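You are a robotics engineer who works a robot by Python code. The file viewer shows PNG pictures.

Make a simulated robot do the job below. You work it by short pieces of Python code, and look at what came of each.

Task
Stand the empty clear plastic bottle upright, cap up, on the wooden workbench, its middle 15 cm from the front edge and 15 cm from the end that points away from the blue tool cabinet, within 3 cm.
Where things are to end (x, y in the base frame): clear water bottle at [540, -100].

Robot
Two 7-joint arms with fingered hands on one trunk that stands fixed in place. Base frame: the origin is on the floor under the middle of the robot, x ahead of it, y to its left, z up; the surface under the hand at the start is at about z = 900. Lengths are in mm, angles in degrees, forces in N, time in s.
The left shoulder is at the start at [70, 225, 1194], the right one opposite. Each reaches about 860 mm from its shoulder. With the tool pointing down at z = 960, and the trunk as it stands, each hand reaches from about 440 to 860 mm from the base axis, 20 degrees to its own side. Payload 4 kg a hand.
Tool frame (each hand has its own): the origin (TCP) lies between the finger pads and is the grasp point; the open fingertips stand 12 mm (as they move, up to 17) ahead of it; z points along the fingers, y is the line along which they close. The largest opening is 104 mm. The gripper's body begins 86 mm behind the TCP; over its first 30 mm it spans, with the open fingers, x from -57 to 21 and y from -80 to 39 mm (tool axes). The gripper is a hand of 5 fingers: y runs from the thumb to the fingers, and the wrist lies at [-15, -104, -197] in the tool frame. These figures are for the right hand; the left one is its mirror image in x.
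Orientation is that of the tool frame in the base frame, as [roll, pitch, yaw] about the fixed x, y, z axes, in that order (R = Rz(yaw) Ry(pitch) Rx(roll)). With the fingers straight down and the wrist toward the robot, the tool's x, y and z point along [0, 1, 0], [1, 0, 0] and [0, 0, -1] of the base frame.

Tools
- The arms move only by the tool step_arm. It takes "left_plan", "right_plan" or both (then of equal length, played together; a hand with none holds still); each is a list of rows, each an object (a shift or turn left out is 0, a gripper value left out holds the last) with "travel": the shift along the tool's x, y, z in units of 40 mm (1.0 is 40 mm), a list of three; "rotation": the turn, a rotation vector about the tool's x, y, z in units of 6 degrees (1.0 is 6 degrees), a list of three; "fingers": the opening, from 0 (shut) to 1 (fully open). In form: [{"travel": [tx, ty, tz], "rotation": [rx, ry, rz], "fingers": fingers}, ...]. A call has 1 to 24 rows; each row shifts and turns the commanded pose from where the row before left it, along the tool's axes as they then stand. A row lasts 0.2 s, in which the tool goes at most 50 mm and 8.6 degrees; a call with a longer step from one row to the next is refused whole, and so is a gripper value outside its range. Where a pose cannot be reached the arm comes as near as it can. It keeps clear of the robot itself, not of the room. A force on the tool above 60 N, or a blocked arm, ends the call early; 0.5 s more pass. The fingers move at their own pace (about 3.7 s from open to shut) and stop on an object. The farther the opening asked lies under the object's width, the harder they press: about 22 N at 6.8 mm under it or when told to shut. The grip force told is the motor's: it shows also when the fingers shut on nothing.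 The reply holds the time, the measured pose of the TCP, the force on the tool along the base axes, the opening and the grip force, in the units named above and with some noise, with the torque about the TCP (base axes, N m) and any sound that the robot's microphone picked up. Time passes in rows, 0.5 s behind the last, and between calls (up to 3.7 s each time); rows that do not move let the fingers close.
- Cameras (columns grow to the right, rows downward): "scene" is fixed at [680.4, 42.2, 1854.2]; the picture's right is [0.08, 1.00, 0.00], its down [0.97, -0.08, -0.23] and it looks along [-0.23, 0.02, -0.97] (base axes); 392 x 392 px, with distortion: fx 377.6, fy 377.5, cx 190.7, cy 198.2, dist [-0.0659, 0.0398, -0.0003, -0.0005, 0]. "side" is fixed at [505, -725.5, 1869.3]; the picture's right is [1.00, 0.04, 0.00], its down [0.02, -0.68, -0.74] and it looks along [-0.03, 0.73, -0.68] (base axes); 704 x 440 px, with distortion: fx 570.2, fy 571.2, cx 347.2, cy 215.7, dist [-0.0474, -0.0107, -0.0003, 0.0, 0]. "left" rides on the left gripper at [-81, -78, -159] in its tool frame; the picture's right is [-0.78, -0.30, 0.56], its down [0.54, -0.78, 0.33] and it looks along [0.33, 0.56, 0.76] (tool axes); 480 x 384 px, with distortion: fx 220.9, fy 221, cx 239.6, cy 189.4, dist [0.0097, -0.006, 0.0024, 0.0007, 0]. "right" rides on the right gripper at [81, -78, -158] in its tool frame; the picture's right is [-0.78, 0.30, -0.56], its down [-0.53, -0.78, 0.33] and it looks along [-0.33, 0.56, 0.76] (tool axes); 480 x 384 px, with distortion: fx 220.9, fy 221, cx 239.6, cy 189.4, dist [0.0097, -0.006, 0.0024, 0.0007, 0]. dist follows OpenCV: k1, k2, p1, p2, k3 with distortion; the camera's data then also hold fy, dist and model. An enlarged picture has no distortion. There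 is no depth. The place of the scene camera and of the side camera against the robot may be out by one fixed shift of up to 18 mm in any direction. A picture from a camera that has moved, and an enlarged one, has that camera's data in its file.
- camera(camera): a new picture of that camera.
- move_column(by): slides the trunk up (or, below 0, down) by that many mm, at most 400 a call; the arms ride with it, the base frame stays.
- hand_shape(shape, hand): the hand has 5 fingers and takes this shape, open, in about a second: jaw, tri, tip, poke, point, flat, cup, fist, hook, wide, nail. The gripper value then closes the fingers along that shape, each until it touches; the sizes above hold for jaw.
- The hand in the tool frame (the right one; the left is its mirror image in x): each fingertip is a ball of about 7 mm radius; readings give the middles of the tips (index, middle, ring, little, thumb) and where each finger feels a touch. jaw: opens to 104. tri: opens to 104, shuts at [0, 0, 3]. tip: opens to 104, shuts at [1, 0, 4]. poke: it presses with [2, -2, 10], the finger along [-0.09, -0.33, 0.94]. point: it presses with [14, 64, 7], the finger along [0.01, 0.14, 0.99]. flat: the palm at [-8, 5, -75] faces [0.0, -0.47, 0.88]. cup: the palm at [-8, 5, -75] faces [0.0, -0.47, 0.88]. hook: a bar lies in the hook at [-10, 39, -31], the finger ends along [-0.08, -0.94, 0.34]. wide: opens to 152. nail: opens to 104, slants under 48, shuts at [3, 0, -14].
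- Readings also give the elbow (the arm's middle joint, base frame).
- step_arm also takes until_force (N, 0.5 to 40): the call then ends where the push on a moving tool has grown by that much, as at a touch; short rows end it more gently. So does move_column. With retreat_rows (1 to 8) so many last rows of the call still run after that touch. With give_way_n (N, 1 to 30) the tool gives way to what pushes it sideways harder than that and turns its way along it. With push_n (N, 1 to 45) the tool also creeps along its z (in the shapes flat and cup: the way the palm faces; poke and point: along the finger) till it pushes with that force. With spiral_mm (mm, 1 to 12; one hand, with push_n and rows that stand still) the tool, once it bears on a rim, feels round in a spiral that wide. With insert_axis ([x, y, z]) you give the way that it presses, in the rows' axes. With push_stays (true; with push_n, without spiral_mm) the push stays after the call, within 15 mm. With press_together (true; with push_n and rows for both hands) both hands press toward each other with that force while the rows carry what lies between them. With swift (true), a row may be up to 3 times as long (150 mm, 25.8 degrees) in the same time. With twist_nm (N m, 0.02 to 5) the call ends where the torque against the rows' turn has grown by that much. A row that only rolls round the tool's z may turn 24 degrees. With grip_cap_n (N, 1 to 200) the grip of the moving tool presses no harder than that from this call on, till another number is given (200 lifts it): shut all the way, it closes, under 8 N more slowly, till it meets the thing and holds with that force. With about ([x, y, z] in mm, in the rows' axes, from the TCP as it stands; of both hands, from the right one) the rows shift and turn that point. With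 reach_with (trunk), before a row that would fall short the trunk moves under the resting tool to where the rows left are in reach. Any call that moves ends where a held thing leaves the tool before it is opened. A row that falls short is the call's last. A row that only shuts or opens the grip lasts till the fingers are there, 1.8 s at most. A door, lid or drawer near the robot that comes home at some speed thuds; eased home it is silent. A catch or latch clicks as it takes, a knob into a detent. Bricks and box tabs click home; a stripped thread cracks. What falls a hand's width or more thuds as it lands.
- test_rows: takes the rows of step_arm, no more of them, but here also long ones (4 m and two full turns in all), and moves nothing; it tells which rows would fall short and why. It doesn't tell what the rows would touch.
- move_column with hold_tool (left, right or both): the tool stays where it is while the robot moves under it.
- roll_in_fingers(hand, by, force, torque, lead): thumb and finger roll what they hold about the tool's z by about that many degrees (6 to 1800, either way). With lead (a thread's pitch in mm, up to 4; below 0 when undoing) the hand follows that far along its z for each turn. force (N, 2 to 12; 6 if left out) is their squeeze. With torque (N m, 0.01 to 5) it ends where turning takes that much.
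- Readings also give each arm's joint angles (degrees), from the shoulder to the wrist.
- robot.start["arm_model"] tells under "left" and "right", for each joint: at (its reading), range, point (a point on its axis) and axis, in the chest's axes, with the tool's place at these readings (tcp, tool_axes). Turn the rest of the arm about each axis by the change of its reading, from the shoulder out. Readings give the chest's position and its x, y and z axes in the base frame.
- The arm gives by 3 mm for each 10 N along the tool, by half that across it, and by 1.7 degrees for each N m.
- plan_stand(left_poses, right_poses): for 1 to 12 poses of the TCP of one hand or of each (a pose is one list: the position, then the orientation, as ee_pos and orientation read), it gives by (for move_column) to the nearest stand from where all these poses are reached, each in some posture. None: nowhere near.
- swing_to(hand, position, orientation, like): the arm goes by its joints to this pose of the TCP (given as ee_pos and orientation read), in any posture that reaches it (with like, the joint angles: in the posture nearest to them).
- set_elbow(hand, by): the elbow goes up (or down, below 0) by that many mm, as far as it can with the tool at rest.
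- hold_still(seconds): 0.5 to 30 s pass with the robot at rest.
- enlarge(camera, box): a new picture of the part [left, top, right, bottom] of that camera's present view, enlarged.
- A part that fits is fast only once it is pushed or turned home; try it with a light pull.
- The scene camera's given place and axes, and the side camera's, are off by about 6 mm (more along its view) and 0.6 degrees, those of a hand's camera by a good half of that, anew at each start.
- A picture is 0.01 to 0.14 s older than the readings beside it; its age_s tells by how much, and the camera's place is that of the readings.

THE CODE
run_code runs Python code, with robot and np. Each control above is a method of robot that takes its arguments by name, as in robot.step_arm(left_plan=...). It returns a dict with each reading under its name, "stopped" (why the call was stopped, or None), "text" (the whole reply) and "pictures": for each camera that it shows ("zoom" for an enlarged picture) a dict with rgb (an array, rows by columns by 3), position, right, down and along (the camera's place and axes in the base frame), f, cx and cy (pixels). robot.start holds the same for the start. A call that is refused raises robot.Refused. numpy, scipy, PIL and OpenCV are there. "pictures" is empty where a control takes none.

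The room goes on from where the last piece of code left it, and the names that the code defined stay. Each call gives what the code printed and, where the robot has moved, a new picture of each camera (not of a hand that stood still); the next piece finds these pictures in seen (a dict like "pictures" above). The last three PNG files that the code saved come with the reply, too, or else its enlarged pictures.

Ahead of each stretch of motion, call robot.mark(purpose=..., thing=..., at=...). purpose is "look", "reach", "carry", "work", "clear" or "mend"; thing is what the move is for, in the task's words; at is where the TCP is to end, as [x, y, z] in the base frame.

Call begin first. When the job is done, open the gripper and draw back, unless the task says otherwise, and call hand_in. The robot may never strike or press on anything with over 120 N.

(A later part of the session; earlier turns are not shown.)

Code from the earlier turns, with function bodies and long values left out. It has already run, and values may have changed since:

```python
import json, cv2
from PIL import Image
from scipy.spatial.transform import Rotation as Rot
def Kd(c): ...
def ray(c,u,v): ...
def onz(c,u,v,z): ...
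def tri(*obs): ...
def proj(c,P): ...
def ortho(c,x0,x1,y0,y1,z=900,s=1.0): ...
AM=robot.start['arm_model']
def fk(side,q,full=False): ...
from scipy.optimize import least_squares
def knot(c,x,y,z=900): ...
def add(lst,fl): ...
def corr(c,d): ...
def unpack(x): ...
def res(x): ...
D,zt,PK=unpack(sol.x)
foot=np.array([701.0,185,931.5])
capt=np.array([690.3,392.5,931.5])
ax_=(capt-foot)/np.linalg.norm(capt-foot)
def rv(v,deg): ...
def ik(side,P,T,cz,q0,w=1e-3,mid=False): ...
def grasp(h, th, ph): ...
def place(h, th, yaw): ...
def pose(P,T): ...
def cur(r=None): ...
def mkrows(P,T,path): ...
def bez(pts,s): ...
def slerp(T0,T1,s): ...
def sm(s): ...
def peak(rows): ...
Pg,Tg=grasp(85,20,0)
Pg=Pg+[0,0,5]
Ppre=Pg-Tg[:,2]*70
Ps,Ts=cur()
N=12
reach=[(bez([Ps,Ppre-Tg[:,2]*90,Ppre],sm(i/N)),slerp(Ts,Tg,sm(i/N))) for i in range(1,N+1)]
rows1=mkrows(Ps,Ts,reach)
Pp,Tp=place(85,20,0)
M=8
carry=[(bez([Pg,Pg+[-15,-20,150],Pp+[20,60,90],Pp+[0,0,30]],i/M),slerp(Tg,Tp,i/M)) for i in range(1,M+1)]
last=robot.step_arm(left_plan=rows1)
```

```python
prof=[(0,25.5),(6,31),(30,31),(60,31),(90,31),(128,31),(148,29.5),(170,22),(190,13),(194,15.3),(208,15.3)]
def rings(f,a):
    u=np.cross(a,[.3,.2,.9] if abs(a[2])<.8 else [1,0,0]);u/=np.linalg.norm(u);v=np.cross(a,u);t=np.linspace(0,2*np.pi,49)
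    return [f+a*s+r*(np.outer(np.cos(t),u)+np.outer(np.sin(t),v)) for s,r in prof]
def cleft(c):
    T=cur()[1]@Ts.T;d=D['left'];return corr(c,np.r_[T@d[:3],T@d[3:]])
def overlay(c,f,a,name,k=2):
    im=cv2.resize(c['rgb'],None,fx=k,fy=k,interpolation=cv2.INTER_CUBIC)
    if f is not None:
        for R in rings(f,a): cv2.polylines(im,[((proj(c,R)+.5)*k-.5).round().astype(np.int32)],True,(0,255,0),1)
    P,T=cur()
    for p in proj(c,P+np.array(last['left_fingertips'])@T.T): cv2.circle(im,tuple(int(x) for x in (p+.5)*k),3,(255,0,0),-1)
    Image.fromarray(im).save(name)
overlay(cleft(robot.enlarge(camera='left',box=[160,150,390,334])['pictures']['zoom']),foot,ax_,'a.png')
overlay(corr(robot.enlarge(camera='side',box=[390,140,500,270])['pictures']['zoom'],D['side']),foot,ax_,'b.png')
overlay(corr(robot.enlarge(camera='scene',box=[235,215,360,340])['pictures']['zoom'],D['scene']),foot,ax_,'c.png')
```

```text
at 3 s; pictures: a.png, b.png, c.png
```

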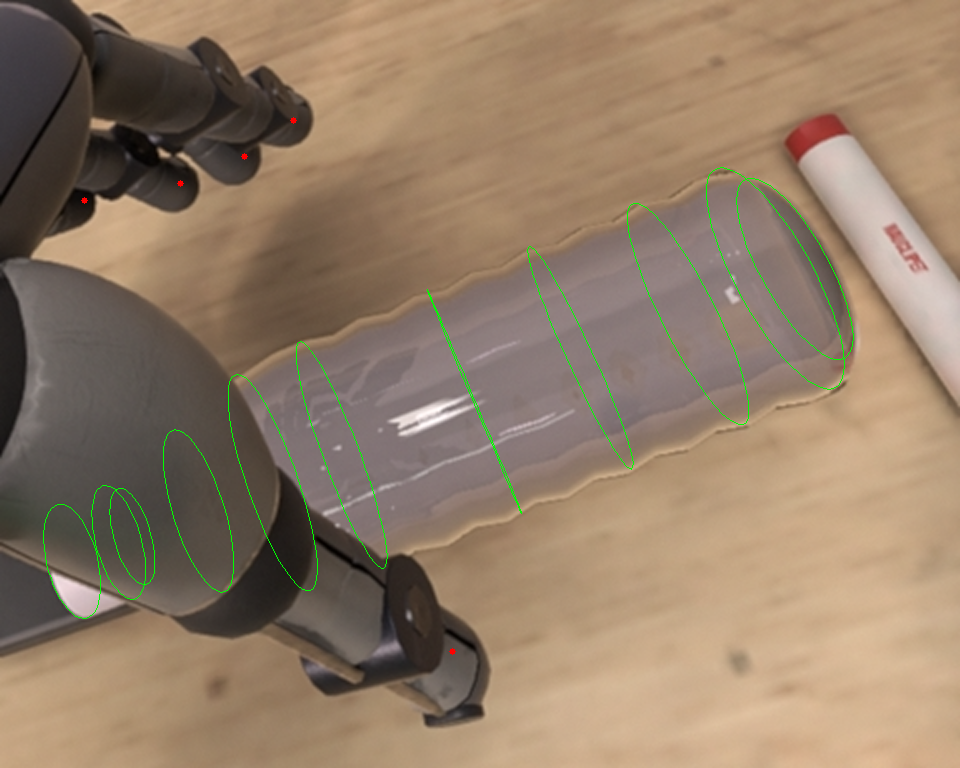

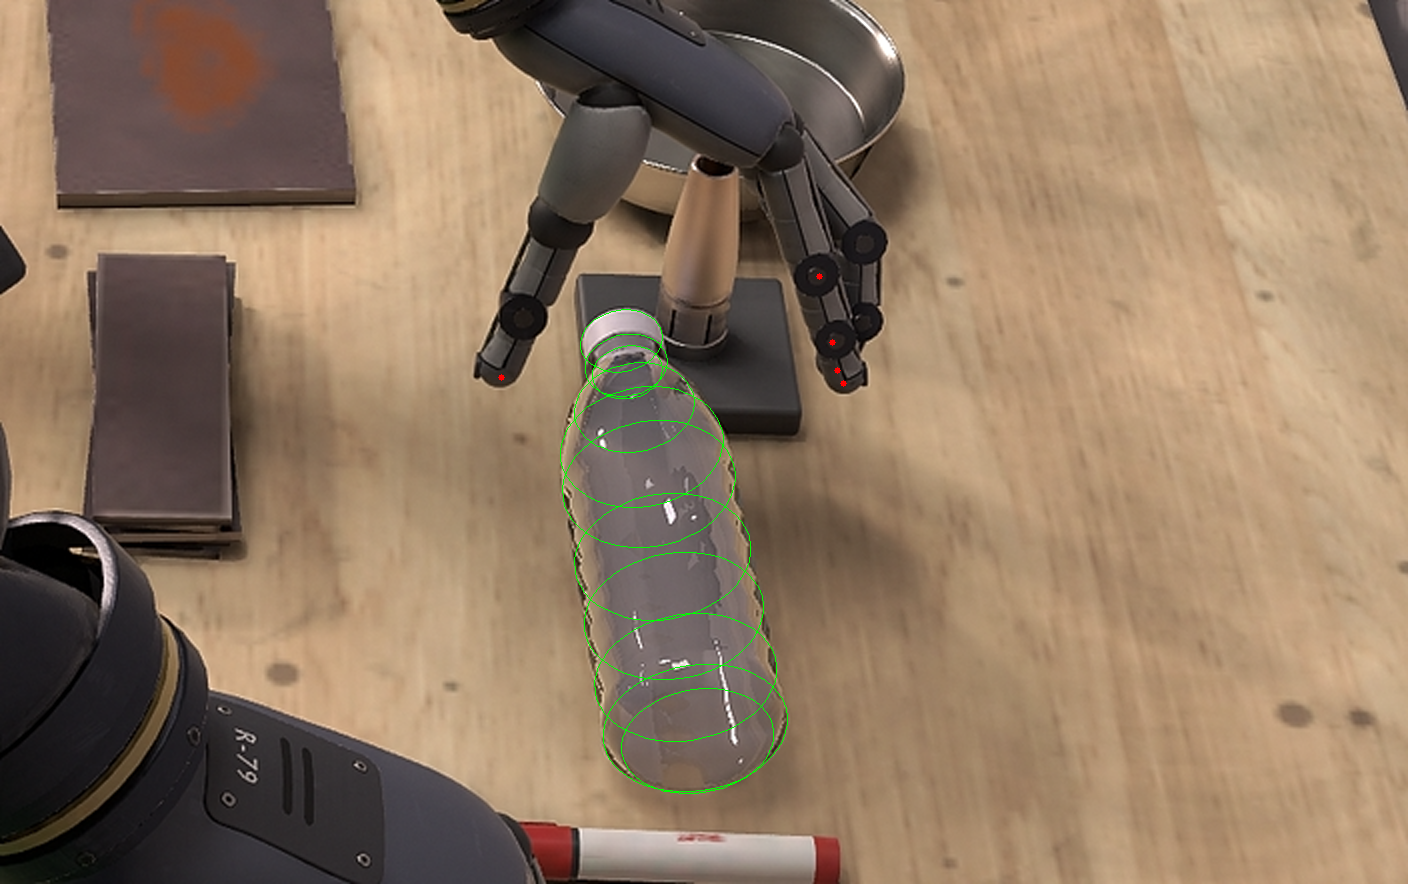

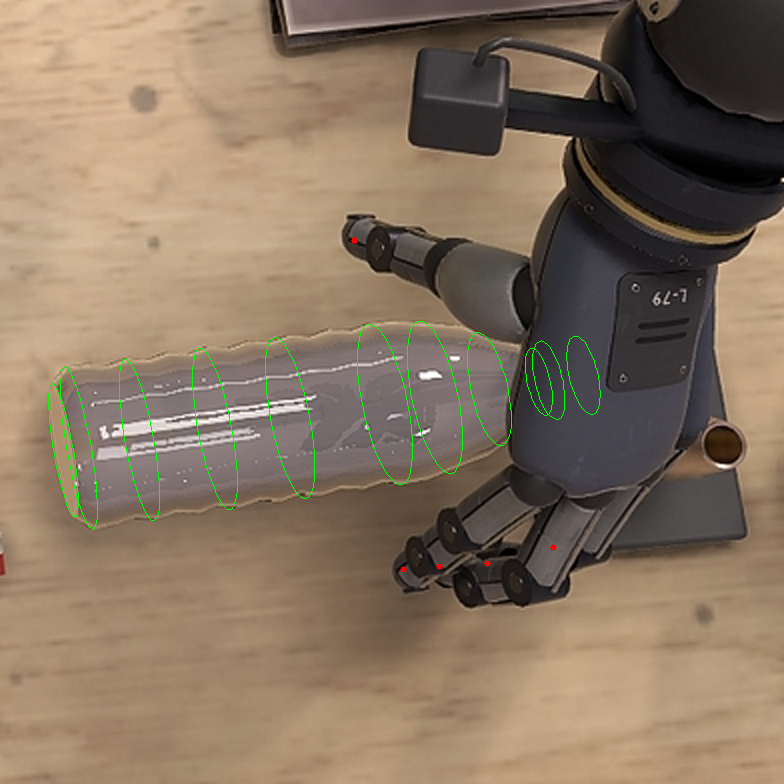

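```python
P,T=cur();N=6
path=[(P+(Pg-P)*sm(i/N),slerp(T,Tg,sm(i/N)),1-0.2*i/N) for i in range(1,N+1)]
last=robot.step_arm(left_plan=mkrows(P,T,path)+[{'fingers':0.0},{},{}],grip_cap_n=8);print(last['text'])
def views(f,a,bl=[160,110,420,318],bs=[390,140,500,270],bc=[235,215,360,340]):
    global VL,VS,VC
    VL=cleft(robot.enlarge(camera='left',box=bl)['pictures']['zoom']);overlay(VL,f,a,'a.png')
    VS=corr(robot.enlarge(camera='side',box=bs)['pictures']['zoom'],D['side']);overlay(VS,f,a,'b.png')
    VC=corr(robot.enlarge(camera='scene',box=bc)['pictures']['zoom'],D['scene']);overlay(VC,f,a,'c.png')
views(foot,ax_)
```

```text
time: 7.0
left_ee_pos: [697.2, 270.1, 938.7]
left_orientation: [180.0, 20.0, 93.2]
left_force: [0.3, -0.2, 0.1]
left_mean force: [-0.12, -0.21, 0.27]
left_torque: [0.02, 0.02, -0.02]
left_finger_gap: 51.5
left_grasp_force: 8.1
left_shape: jaw
left_fingertips: [[-6.4, 31.4, 4.3], [10.4, 32.0, 3.5], [26.1, 31.9, 0.9], [42.0, 29.5, -12.1], [-0.9, -37.4, 3.0]]
left_touch: [[-6.4, 26.6, 5.0], [11.2, 27.6, 3.5], [26.9, 25.8, -1.5], [43.8, 24.8, -10.9], [0.3, -31.2, 3.9]]
left_joint angles: [53.6, 38.0, -37.5, 73.2, 57.1, -64.1, 26.6]
left_elbow: [294.2, 417.2, 1047.5]
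right_ee_pos: [556.7, -203.8, 1203.4]
right_orientation: [179.9, -0.1, 90.1]
right_force: [-0.9, 0.3, 0.5]
right_mean force: [-0.07, 0.11, 0.23]
right_torque: [-0.02, 0.01, 0.01]
right_finger_gap: 103.9
right_grasp_force: 0.0
right_shape: jaw
right_fingertips: [[6.2, 57.9, 2.9], [-10.4, 58.8, 3.6], [-27.4, 59.0, -0.3], [-42.8, 56.8, -18.6], [0.2, -59.6, 0.8]]
right_joint angles: [81.8, 34.2, -38.1, 102.0, 55.8, -115.1, 42.8]
right_elbow: [346.8, -398.8, 1168.7]
left joints allow a turn about the tool's z of: [60.0, -100.0]
trunk travel left (down, up): [-689.0, 251.0]
chest position: [-0.5, 0.7, 1194.2]
chest axes: [[1.0, 0.0, -0.0002], [0.0, 1.0, 0.0], [0.0002, 0.0, 1.0]]
at 7 s; pictures: scene, left, side, a.png, b.png, c.png
```

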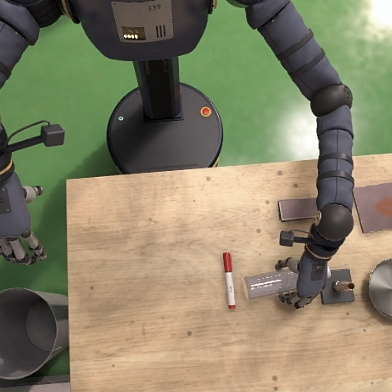

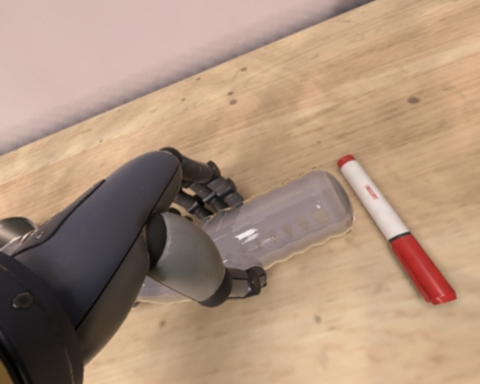

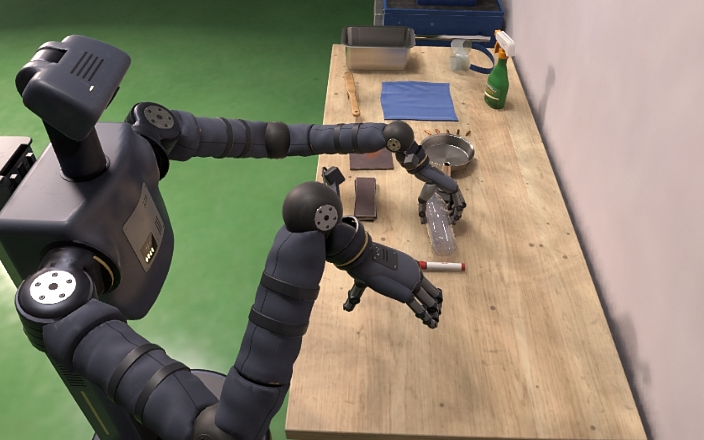

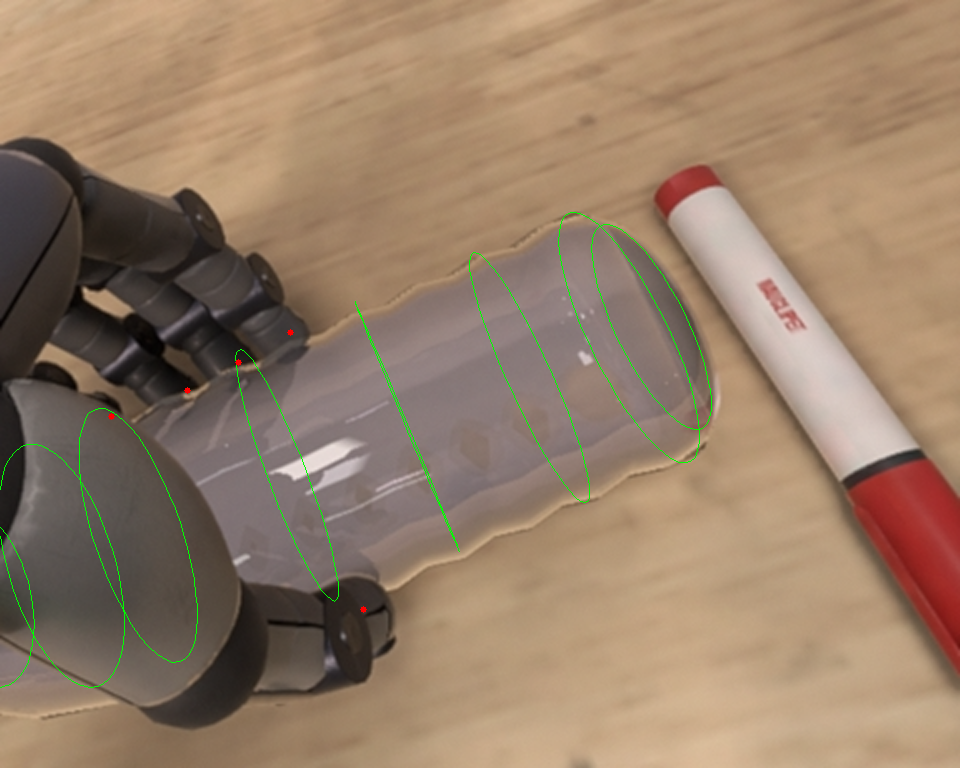

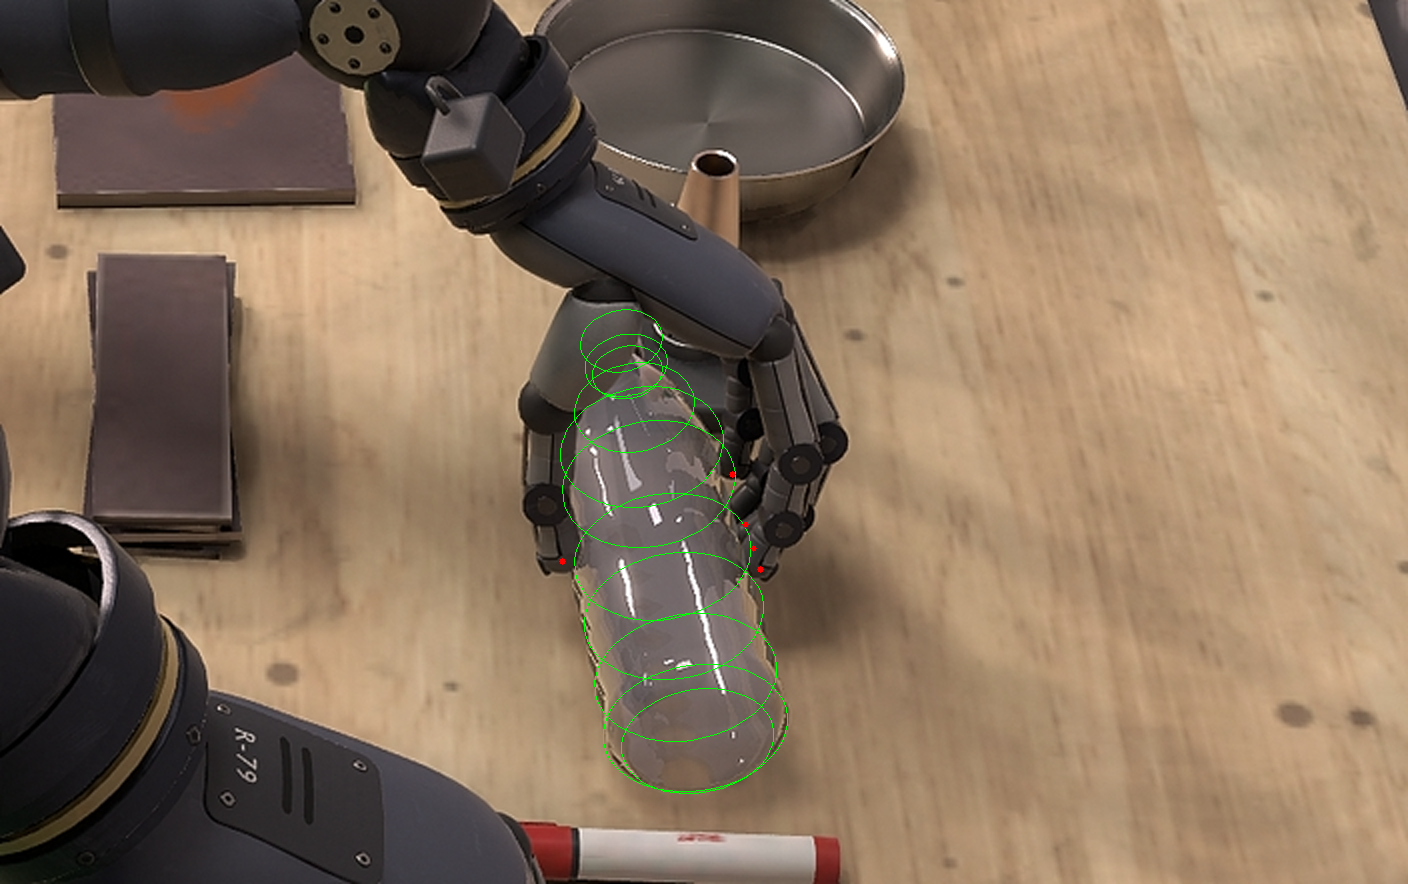

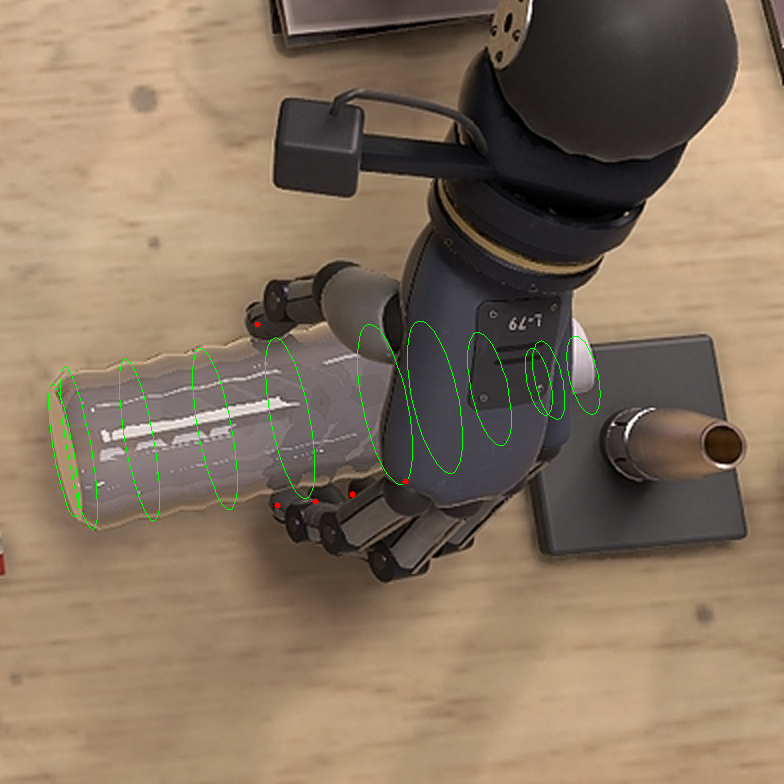

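```python
P,T=cur()
f1=np.array([701,185,931.5]);a1=np.array([682.5,392,931.5])-f1;a1/=np.linalg.norm(a1)
fT,aT=T.T@(f1-P),T.T@a1;print(fT,aT)
def upright(T,fT,aT,z):
    a=T@aT;v=np.cross(a,[0,0,1]);T2=rv(v,np.degrees(np.arcsin(np.linalg.norm(v))))@T
    return np.array([540,-100,z])-T2@fT,T2
Ph,Th=upright(Tp,fT,aT,921)
N=24;path=[]
for i in range(1,N+1):
    s=i/N
    r=np.clip((s-.1)/.85,0,1);r=.6*sm(r)+.4*r
    path.append((bez([P,P+[-15,-15,150],Ph+[10,30,90],Ph],sm(s)),slerp(T,Th,r)))
rows2=mkrows(P,T,path);print(peak(rows2))
for p,t in path[::2]: print(p.round(),'foot',(p+t@fT).round(),'cap',(p+t@(fT+208*aT)).round(),'cam',(p+t@[-81,-78,-159]).round())
tr=robot.test_rows(left_plan=rows2)['text'];print(tr)
if 'every row is in reach' in tr and peak(rows2)[1]<8.5:
    robot.mark(purpose='carry',thing='clear plastic bottle',at=[float(v) for v in Ph-[0,0,20]])
    last=robot.step_arm(left_plan=rows2);print(last['text'])
    P,T=cur();views(P+T@fT,T@aT,bs=[330,260,450,390],bc=[70,190,190,310])
```

```text
[-77.58  -0.96  35.9 ] [ 0.94 -0.03 -0.34]
(np.float64(35.91362408116342), np.float64(7.832799742618724))
[697. 270. 941.] foot [701. 185. 934.] cap [682. 392. 934.] cam [ 620.  244. 1118.]
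[695. 266. 957.] foot [697. 181. 949.] cap [682. 389. 952.] cam [ 615.  239. 1133.]
[688. 254. 984.] foot [684. 170. 968.] cap [685. 377. 988.] cam [ 593.  220. 1150.]
[ 674.  226. 1014.] foot [664. 146. 988.] cap [ 685.  348. 1032.] cam [ 558.  186. 1164.]
[ 654.  181. 1040.] foot [ 636.  107. 1001.] cap [ 677.  296. 1077.] cam [ 514.  139. 1168.]
[ 627.  121. 1057.] foot [ 605.   57. 1005.] cap [ 661.  225. 1116.] cam [ 465.   85. 1158.]
[ 599.   56. 1065.] foot [ 576.    5. 1000.] cap [ 638.  142. 1144.] cam [ 419.   33. 1135.]
[ 573.   -5. 1061.] foot [554. -41. 986.] cap [ 611.   61. 1158.] cam [ 383.   -7. 1102.]
[ 553.  -53. 1049.] foot [540. -75. 967.] cap [ 585.   -8. 1159.] cam [ 360.  -30. 1065.]
[ 541.  -83. 1033.] foot [536. -93. 948.] cap [ 564.  -57. 1151.] cam [ 352.  -37. 1031.]
[ 535.  -98. 1017.] foot [ 537. -100.  932.] cap [ 548.  -86. 1139.] cam [ 352.  -32. 1004.]
[ 533. -103. 1007.] foot [ 540. -100.  922.] cap [ 540. -100. 1130.] cam [356. -25. 988.]
every row is in reach
left fingertips at the last pose, as now bent (base frame): [[534.0, -134.0, 997.0], [539.0, -136.0, 1013.0], [541.0, -136.0, 1029.0], [535.0, -135.0, 1047.0], [534.0, -66.0, 1004.0]]
time: 12.3
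left_ee_pos: [532.3, -105.1, 1004.5]
left_orientation: [-174.3, -69.9, -5.5]
left_force: [-0.7, 0.3, 0.0]
left_torque: [-0.01, -0.02, -0.01]
left_finger_gap: 51.3
left_grasp_force: 8.2
left_shape: jaw
left_fingertips: [[-6.4, 31.4, 4.3], [10.4, 32.0, 3.5], [27.6, 31.8, 0.0], [42.7, 30.3, -12.0], [0.1, -37.9, 2.4]]
left_touch: [[-6.5, 26.6, 4.5], [10.9, 26.9, 4.2], [26.5, 26.4, -0.8], [44.0, 24.4, -11.2], [0.5, -32.2, 4.7]]
left_joint angles: [66.1, 17.9, -86.7, 115.4, 0.7, -61.0, -6.0]
left_elbow: [364.1, 308.7, 1066.6]
right_ee_pos: [556.4, -203.6, 1202.9]
right_orientation: [179.9, -0.1, 90.1]
right_force: [0.0, -0.6, -0.6]
right_torque: [-0.03, 0.0, -0.04]
right_finger_gap: 103.9
right_grasp_force: 0.1
right_shape: jaw
right_fingertips: [[6.2, 57.9, 2.9], [-10.4, 58.8, 3.6], [-27.4, 59.0, -0.3], [-42.8, 56.8, -18.6], [0.2, -59.6, 0.8]]
right_joint angles: [81.8, 34.2, -38.1, 102.0, 55.8, -115.1, 42.8]
right_elbow: [346.8, -398.8, 1168.7]
left joints allow a turn about the tool's z of: [130.0, -100.0]
trunk travel left (down, up): [-689.0, 251.0]
chest position: [-0.5, 0.6, 1194.1]
chest axes: [[1.0, 0.0, -0.0002], [0.0, 1.0, 0.0001], [0.0002, -0.0001, 1.0]]
at 12 s; pictures: scene, left, side, a.png, b.png, c.png
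```

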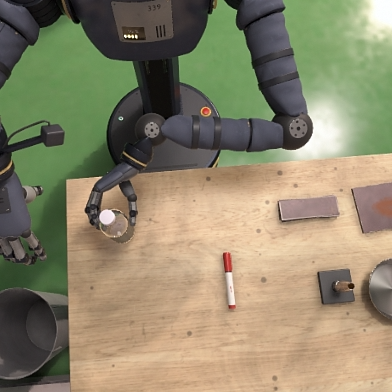

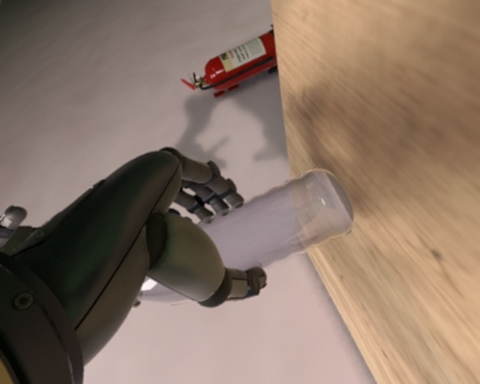

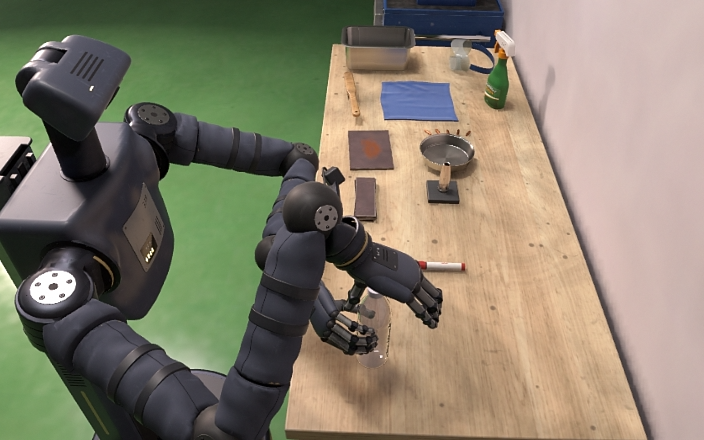

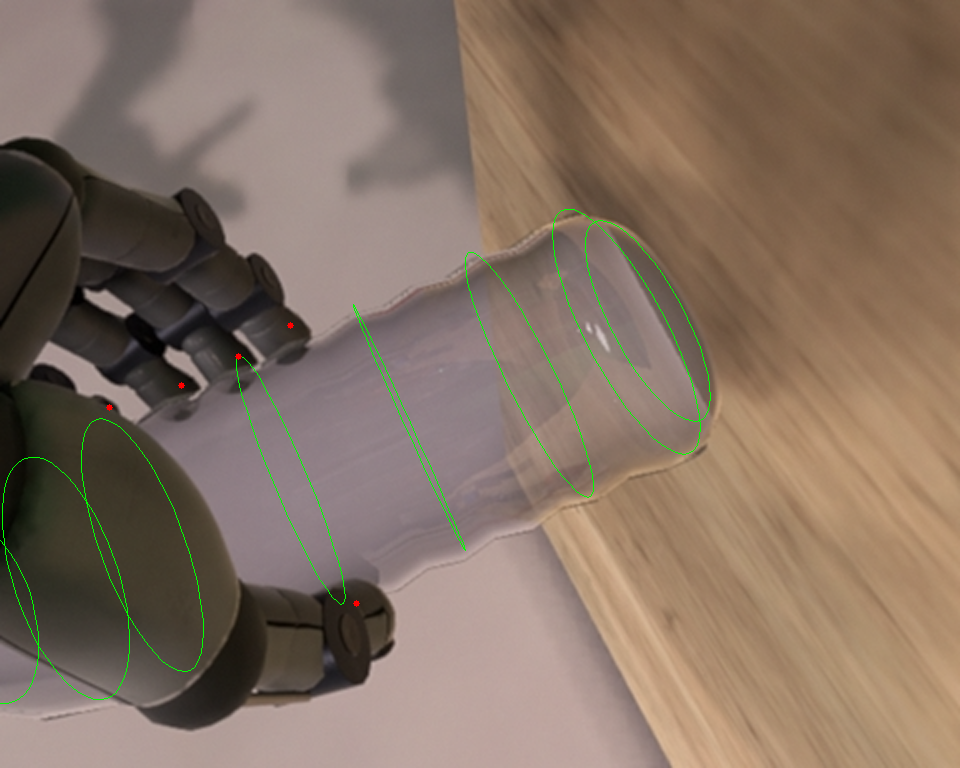

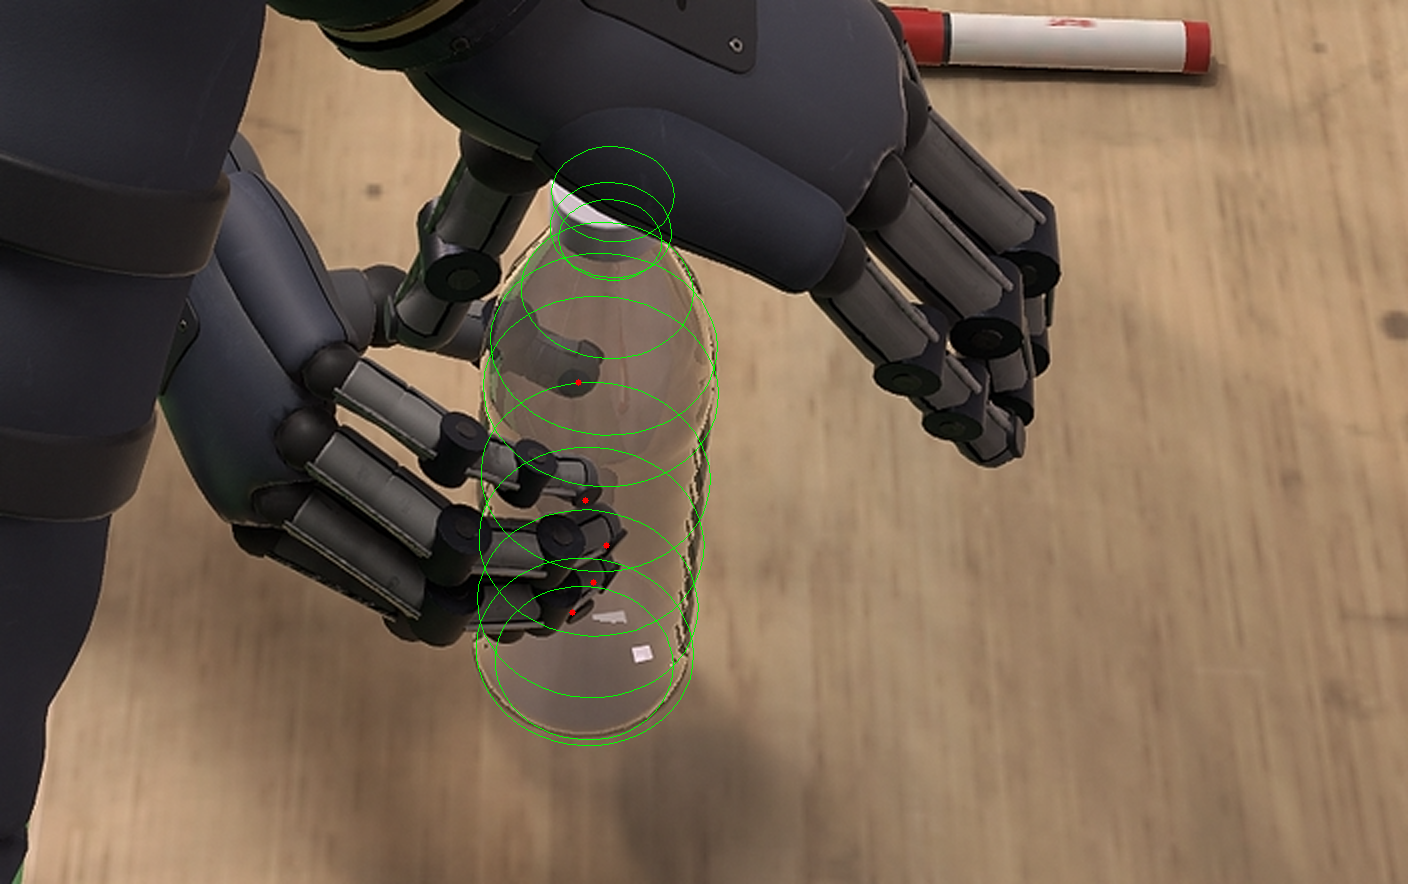

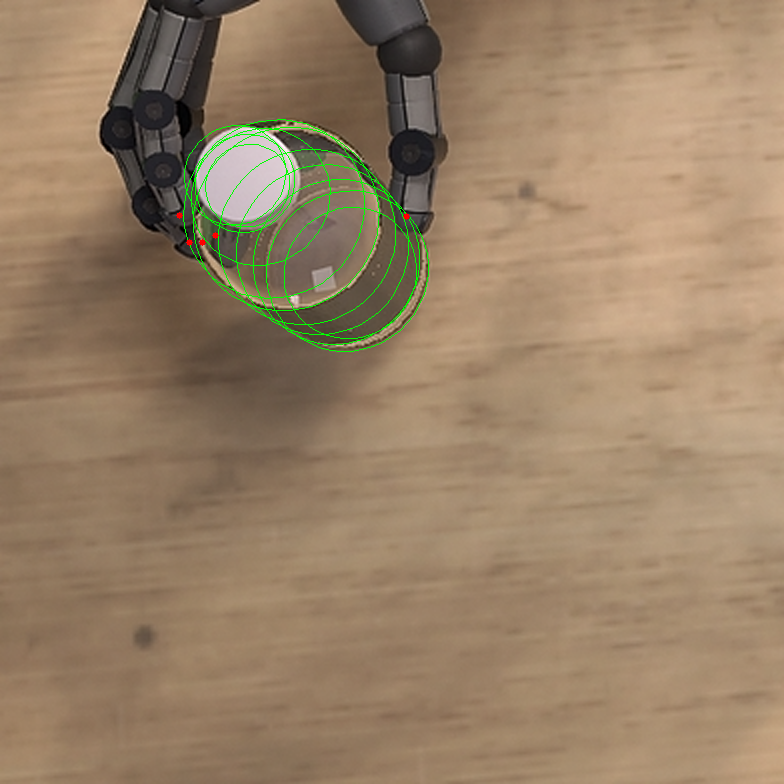

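```python
P,T=cur();print(P+T@fT,T@aT)
dz=np.cumsum([4,5,4,2.5,1.5,1.5,1.2,1.2,1.2,1.2,1.2])
path=[(P+np.array([0,1.5*min(1,d/12),-d]),T) for d in dz]
last=robot.step_arm(left_plan=mkrows(P,T,path),until_force=2.0);print(last['stopped']);print(last['text'])
P,T=cur();print(P+T@fT,T@aT);views(P+T@fT,T@aT,bs=[330,260,450,390],bc=[70,190,190,310])
```

```text
[ 539.5  -101.26  919.4 ] [ 0. -0.  1.]
stopped in row 8 (left hand): the force on the tool changed by as much as was asked; the commanded pose now lies on the row's line, as far along as the tool got
time: 14.4
left_ee_pos: [531.6, -102.5, 987.5]
left_orientation: [-174.6, -69.9, -5.2]
left_force: [0.0, 0.0, 0.1]
left_torque: [0.05, -0.03, 0.0]
left_finger_gap: 51.6
left_grasp_force: 7.8
left_shape: jaw
left_fingertips: [[-5.6, 30.6, 4.2], [9.9, 31.4, 4.2], [26.4, 32.0, 0.3], [42.7, 30.3, -12.0], [0.1, -37.9, 2.4]]
left_touch: [[-5.4, 25.7, 4.9], [9.7, 27.2, 3.6], [27.2, 26.1, -0.6], [43.2, 25.2, -11.2], [0.2, -32.2, 3.5]]
left_joint angles: [64.0, 18.2, -87.5, 114.1, -2.0, -59.3, -5.4]
left_elbow: [358.4, 306.7, 1057.4]
right_ee_pos: [556.2, -203.6, 1202.9]
right_orientation: [179.9, -0.1, 90.1]
right_force: [0.0, -0.4, -0.2]
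right_torque: [0.0, 0.0, -0.02]
right_finger_gap: 103.9
right_grasp_force: 0.1
right_shape: jaw
right_fingertips: [[6.2, 57.9, 2.9], [-10.4, 58.8, 3.6], [-27.4, 59.0, -0.3], [-42.8, 56.8, -18.6], [0.2, -59.6, 0.8]]
right_joint angles: [81.8, 34.2, -38.1, 102.0, 55.8, -115.1, 42.8]
right_elbow: [346.8, -398.8, 1168.7]
left joints allow a turn about the tool's z of: [130.0, -100.0]
trunk travel left (down, up): [-690.0, 250.0]
chest position: [-0.6, 0.6, 1194.1]
chest axes: [[1.0, 0.0, -0.0001], [0.0, 1.0, 0.0001], [0.0001, -0.0001, 1.0]]
stopped in row 8 (left hand): the force on the tool changed by as much as was asked; the commanded pose now lies on the row's line, as far along as the tool got
[538.78 -98.81 902.39] [0. 0. 1.]
at 14 s; pictures: scene, left, side, a.png, b.png, c.png
```

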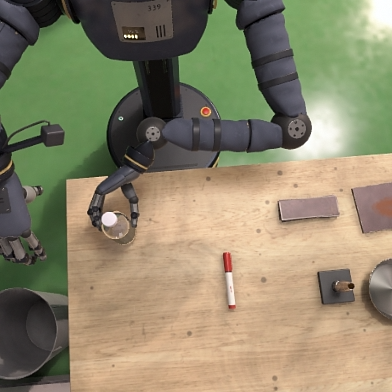

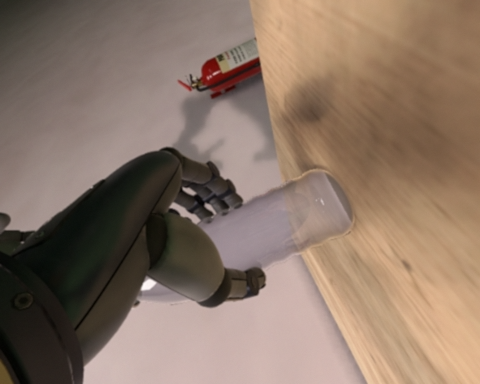

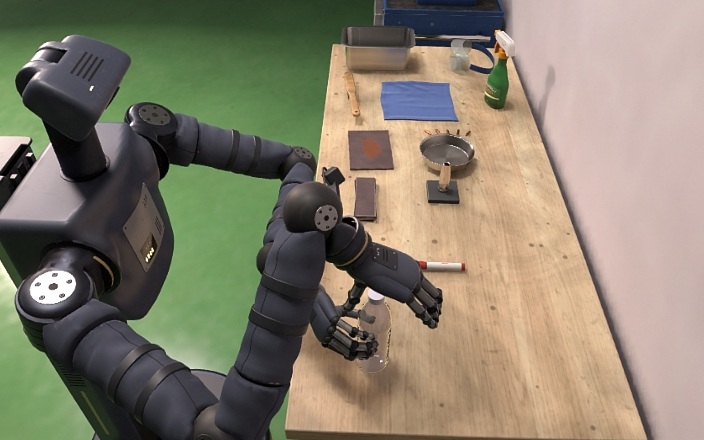

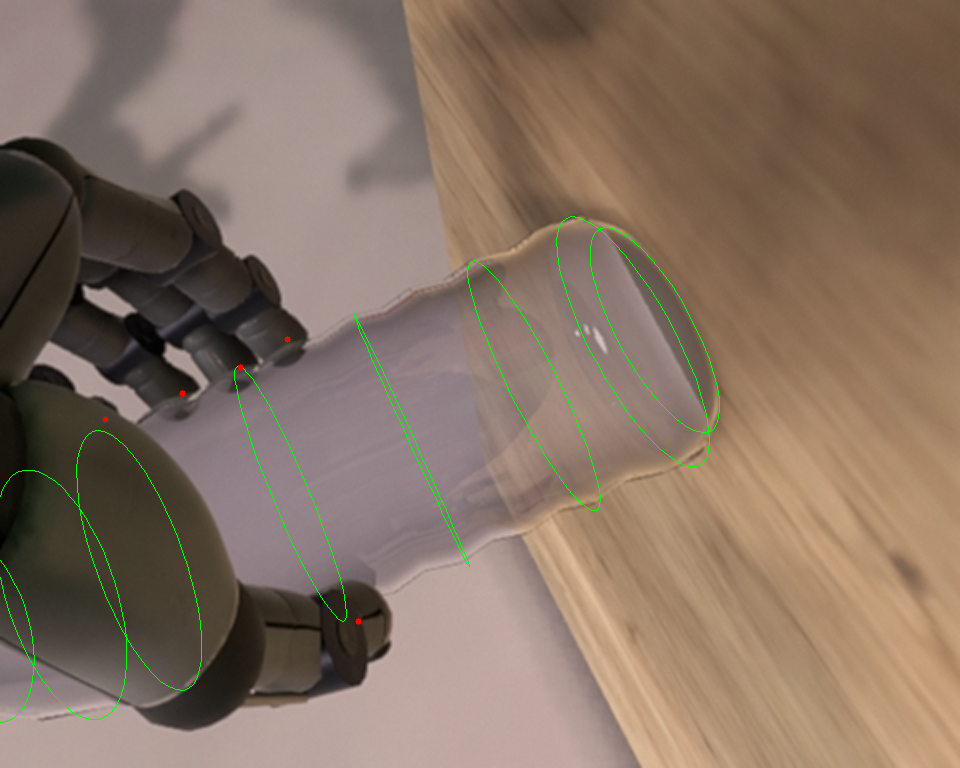

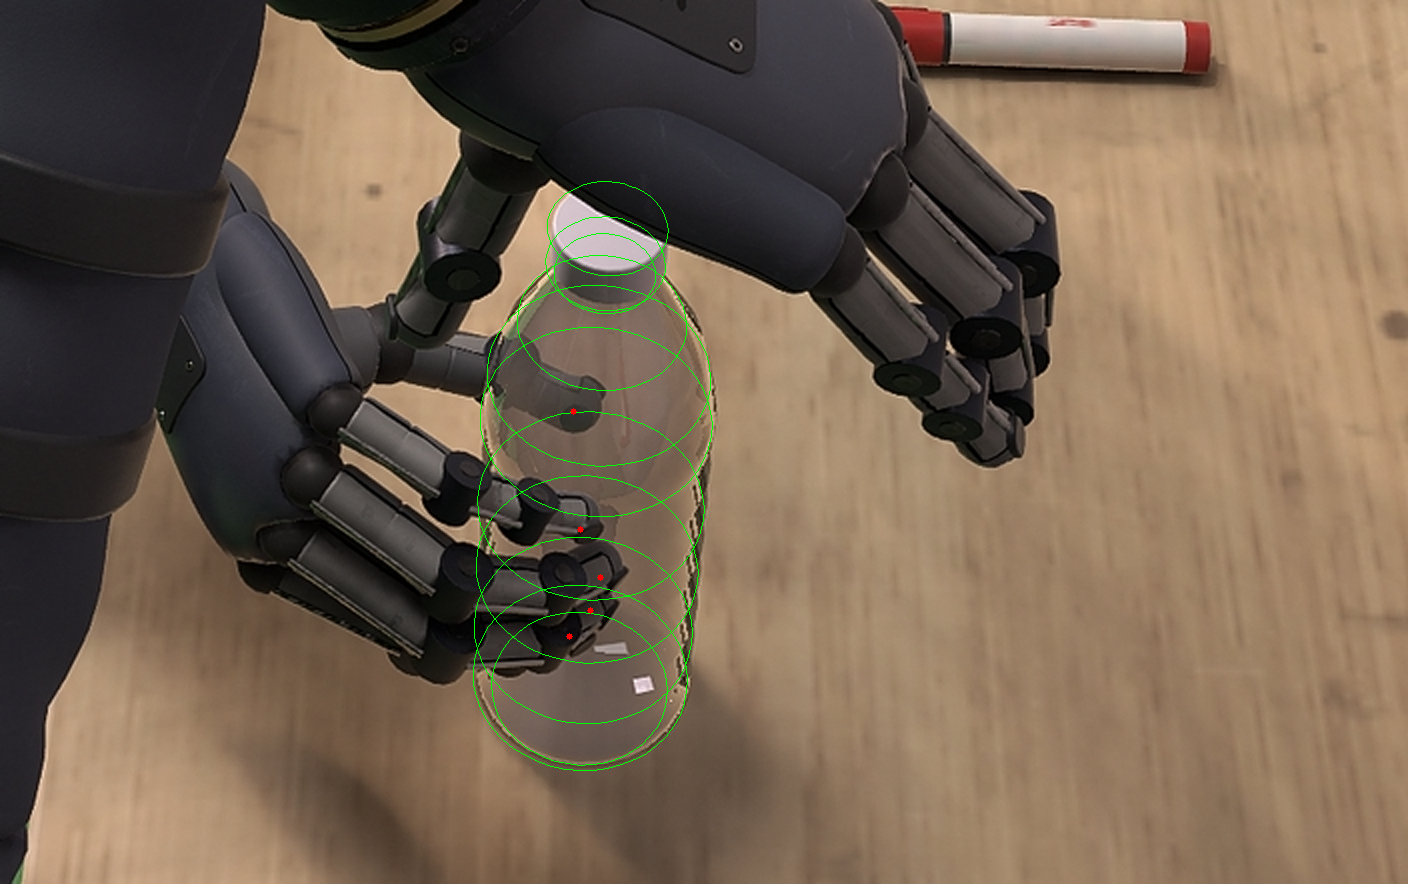

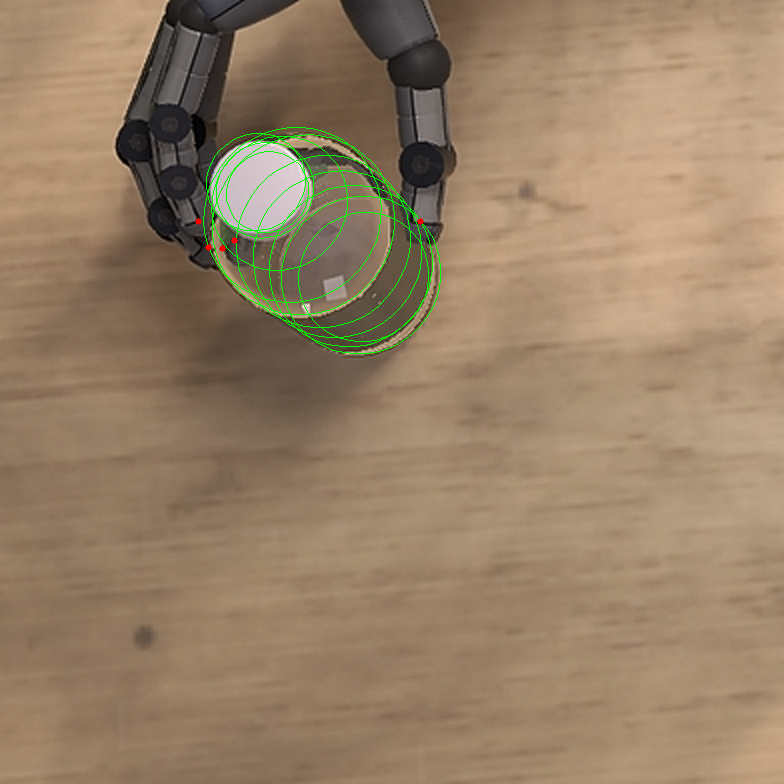

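```python
P,T=cur();Pe=P+[-105,30,80];N=8
path=[(bez([P,P-T[:,2]*80,Pe],sm(i/N)),T) for i in range(1,N+1)]
rows3=[{'fingers':1.0}]+mkrows(P,T,path);print(peak(rows3[1:]))
tr=robot.test_rows(left_plan=rows3)['text'];print(tr)
if 'every row is in reach' in tr:
    robot.mark(purpose='clear',thing='clear plastic bottle',at=[float(v) for v in Pe])
    last=robot.step_arm(left_plan=rows3);print(last['text'])
    views(np.array([540,-100,902.]),np.array([0,0,1.]),bl=[200,60,480,290],bs=[330,260,450,390],bc=[55,165,175,285])
```

```text
(np.float64(25.378999591114983), np.float64(0.0))
every row is in reach
left fingertips at the last pose, as now bent (base frame): [[429.0, -103.0, 1060.0], [434.0, -105.0, 1074.0], [436.0, -105.0, 1091.0], [431.0, -104.0, 1111.0], [430.0, -36.0, 1067.0]]
time: 18.5
left_ee_pos: [426.5, -72.2, 1066.0]
left_orientation: [-174.6, -69.9, -5.2]
left_force: [-0.3, 0.2, 0.2]
left_torque: [0.01, 0.04, 0.02]
left_finger_gap: 96.5
left_grasp_force: 0.1
left_shape: jaw
left_fingertips: [[-6.8, 57.1, 2.7], [10.9, 59.7, 4.2], [27.4, 59.1, 0.0], [43.2, 57.4, -19.1], [0.1, -59.0, 0.9]]
left_joint angles: [67.3, 17.6, -83.2, 138.1, 4.4, -84.1, -7.5]
left_elbow: [365.9, 305.7, 1072.7]
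right_ee_pos: [556.3, -203.5, 1202.9]
right_orientation: [179.9, -0.1, 90.1]
right_force: [0.3, -0.2, -1.0]
right_torque: [-0.02, 0.02, 0.01]
right_finger_gap: 103.9
right_grasp_force: 0.0
right_shape: jaw
right_fingertips: [[6.2, 57.9, 2.9], [-10.4, 58.8, 3.6], [-27.4, 59.0, -0.3], [-42.8, 56.8, -18.6], [0.2, -59.6, 0.8]]
right_joint angles: [81.8, 34.3, -38.1, 102.1, 55.8, -115.1, 42.8]
right_elbow: [349.6, -399.3, 1170.1]
left joints allow a turn about the tool's z of: [140.0, -120.0]
trunk travel left (down, up): [-690.0, 250.0]
chest position: [-0.5, 0.6, 1194.4]
chest axes: [[1.0, 0.0, -0.0002], [0.0, 1.0, 0.0001], [0.0002, -0.0001, 1.0]]
at 21 s; pictures: scene, left, side, a.png, b.png, c.png
```

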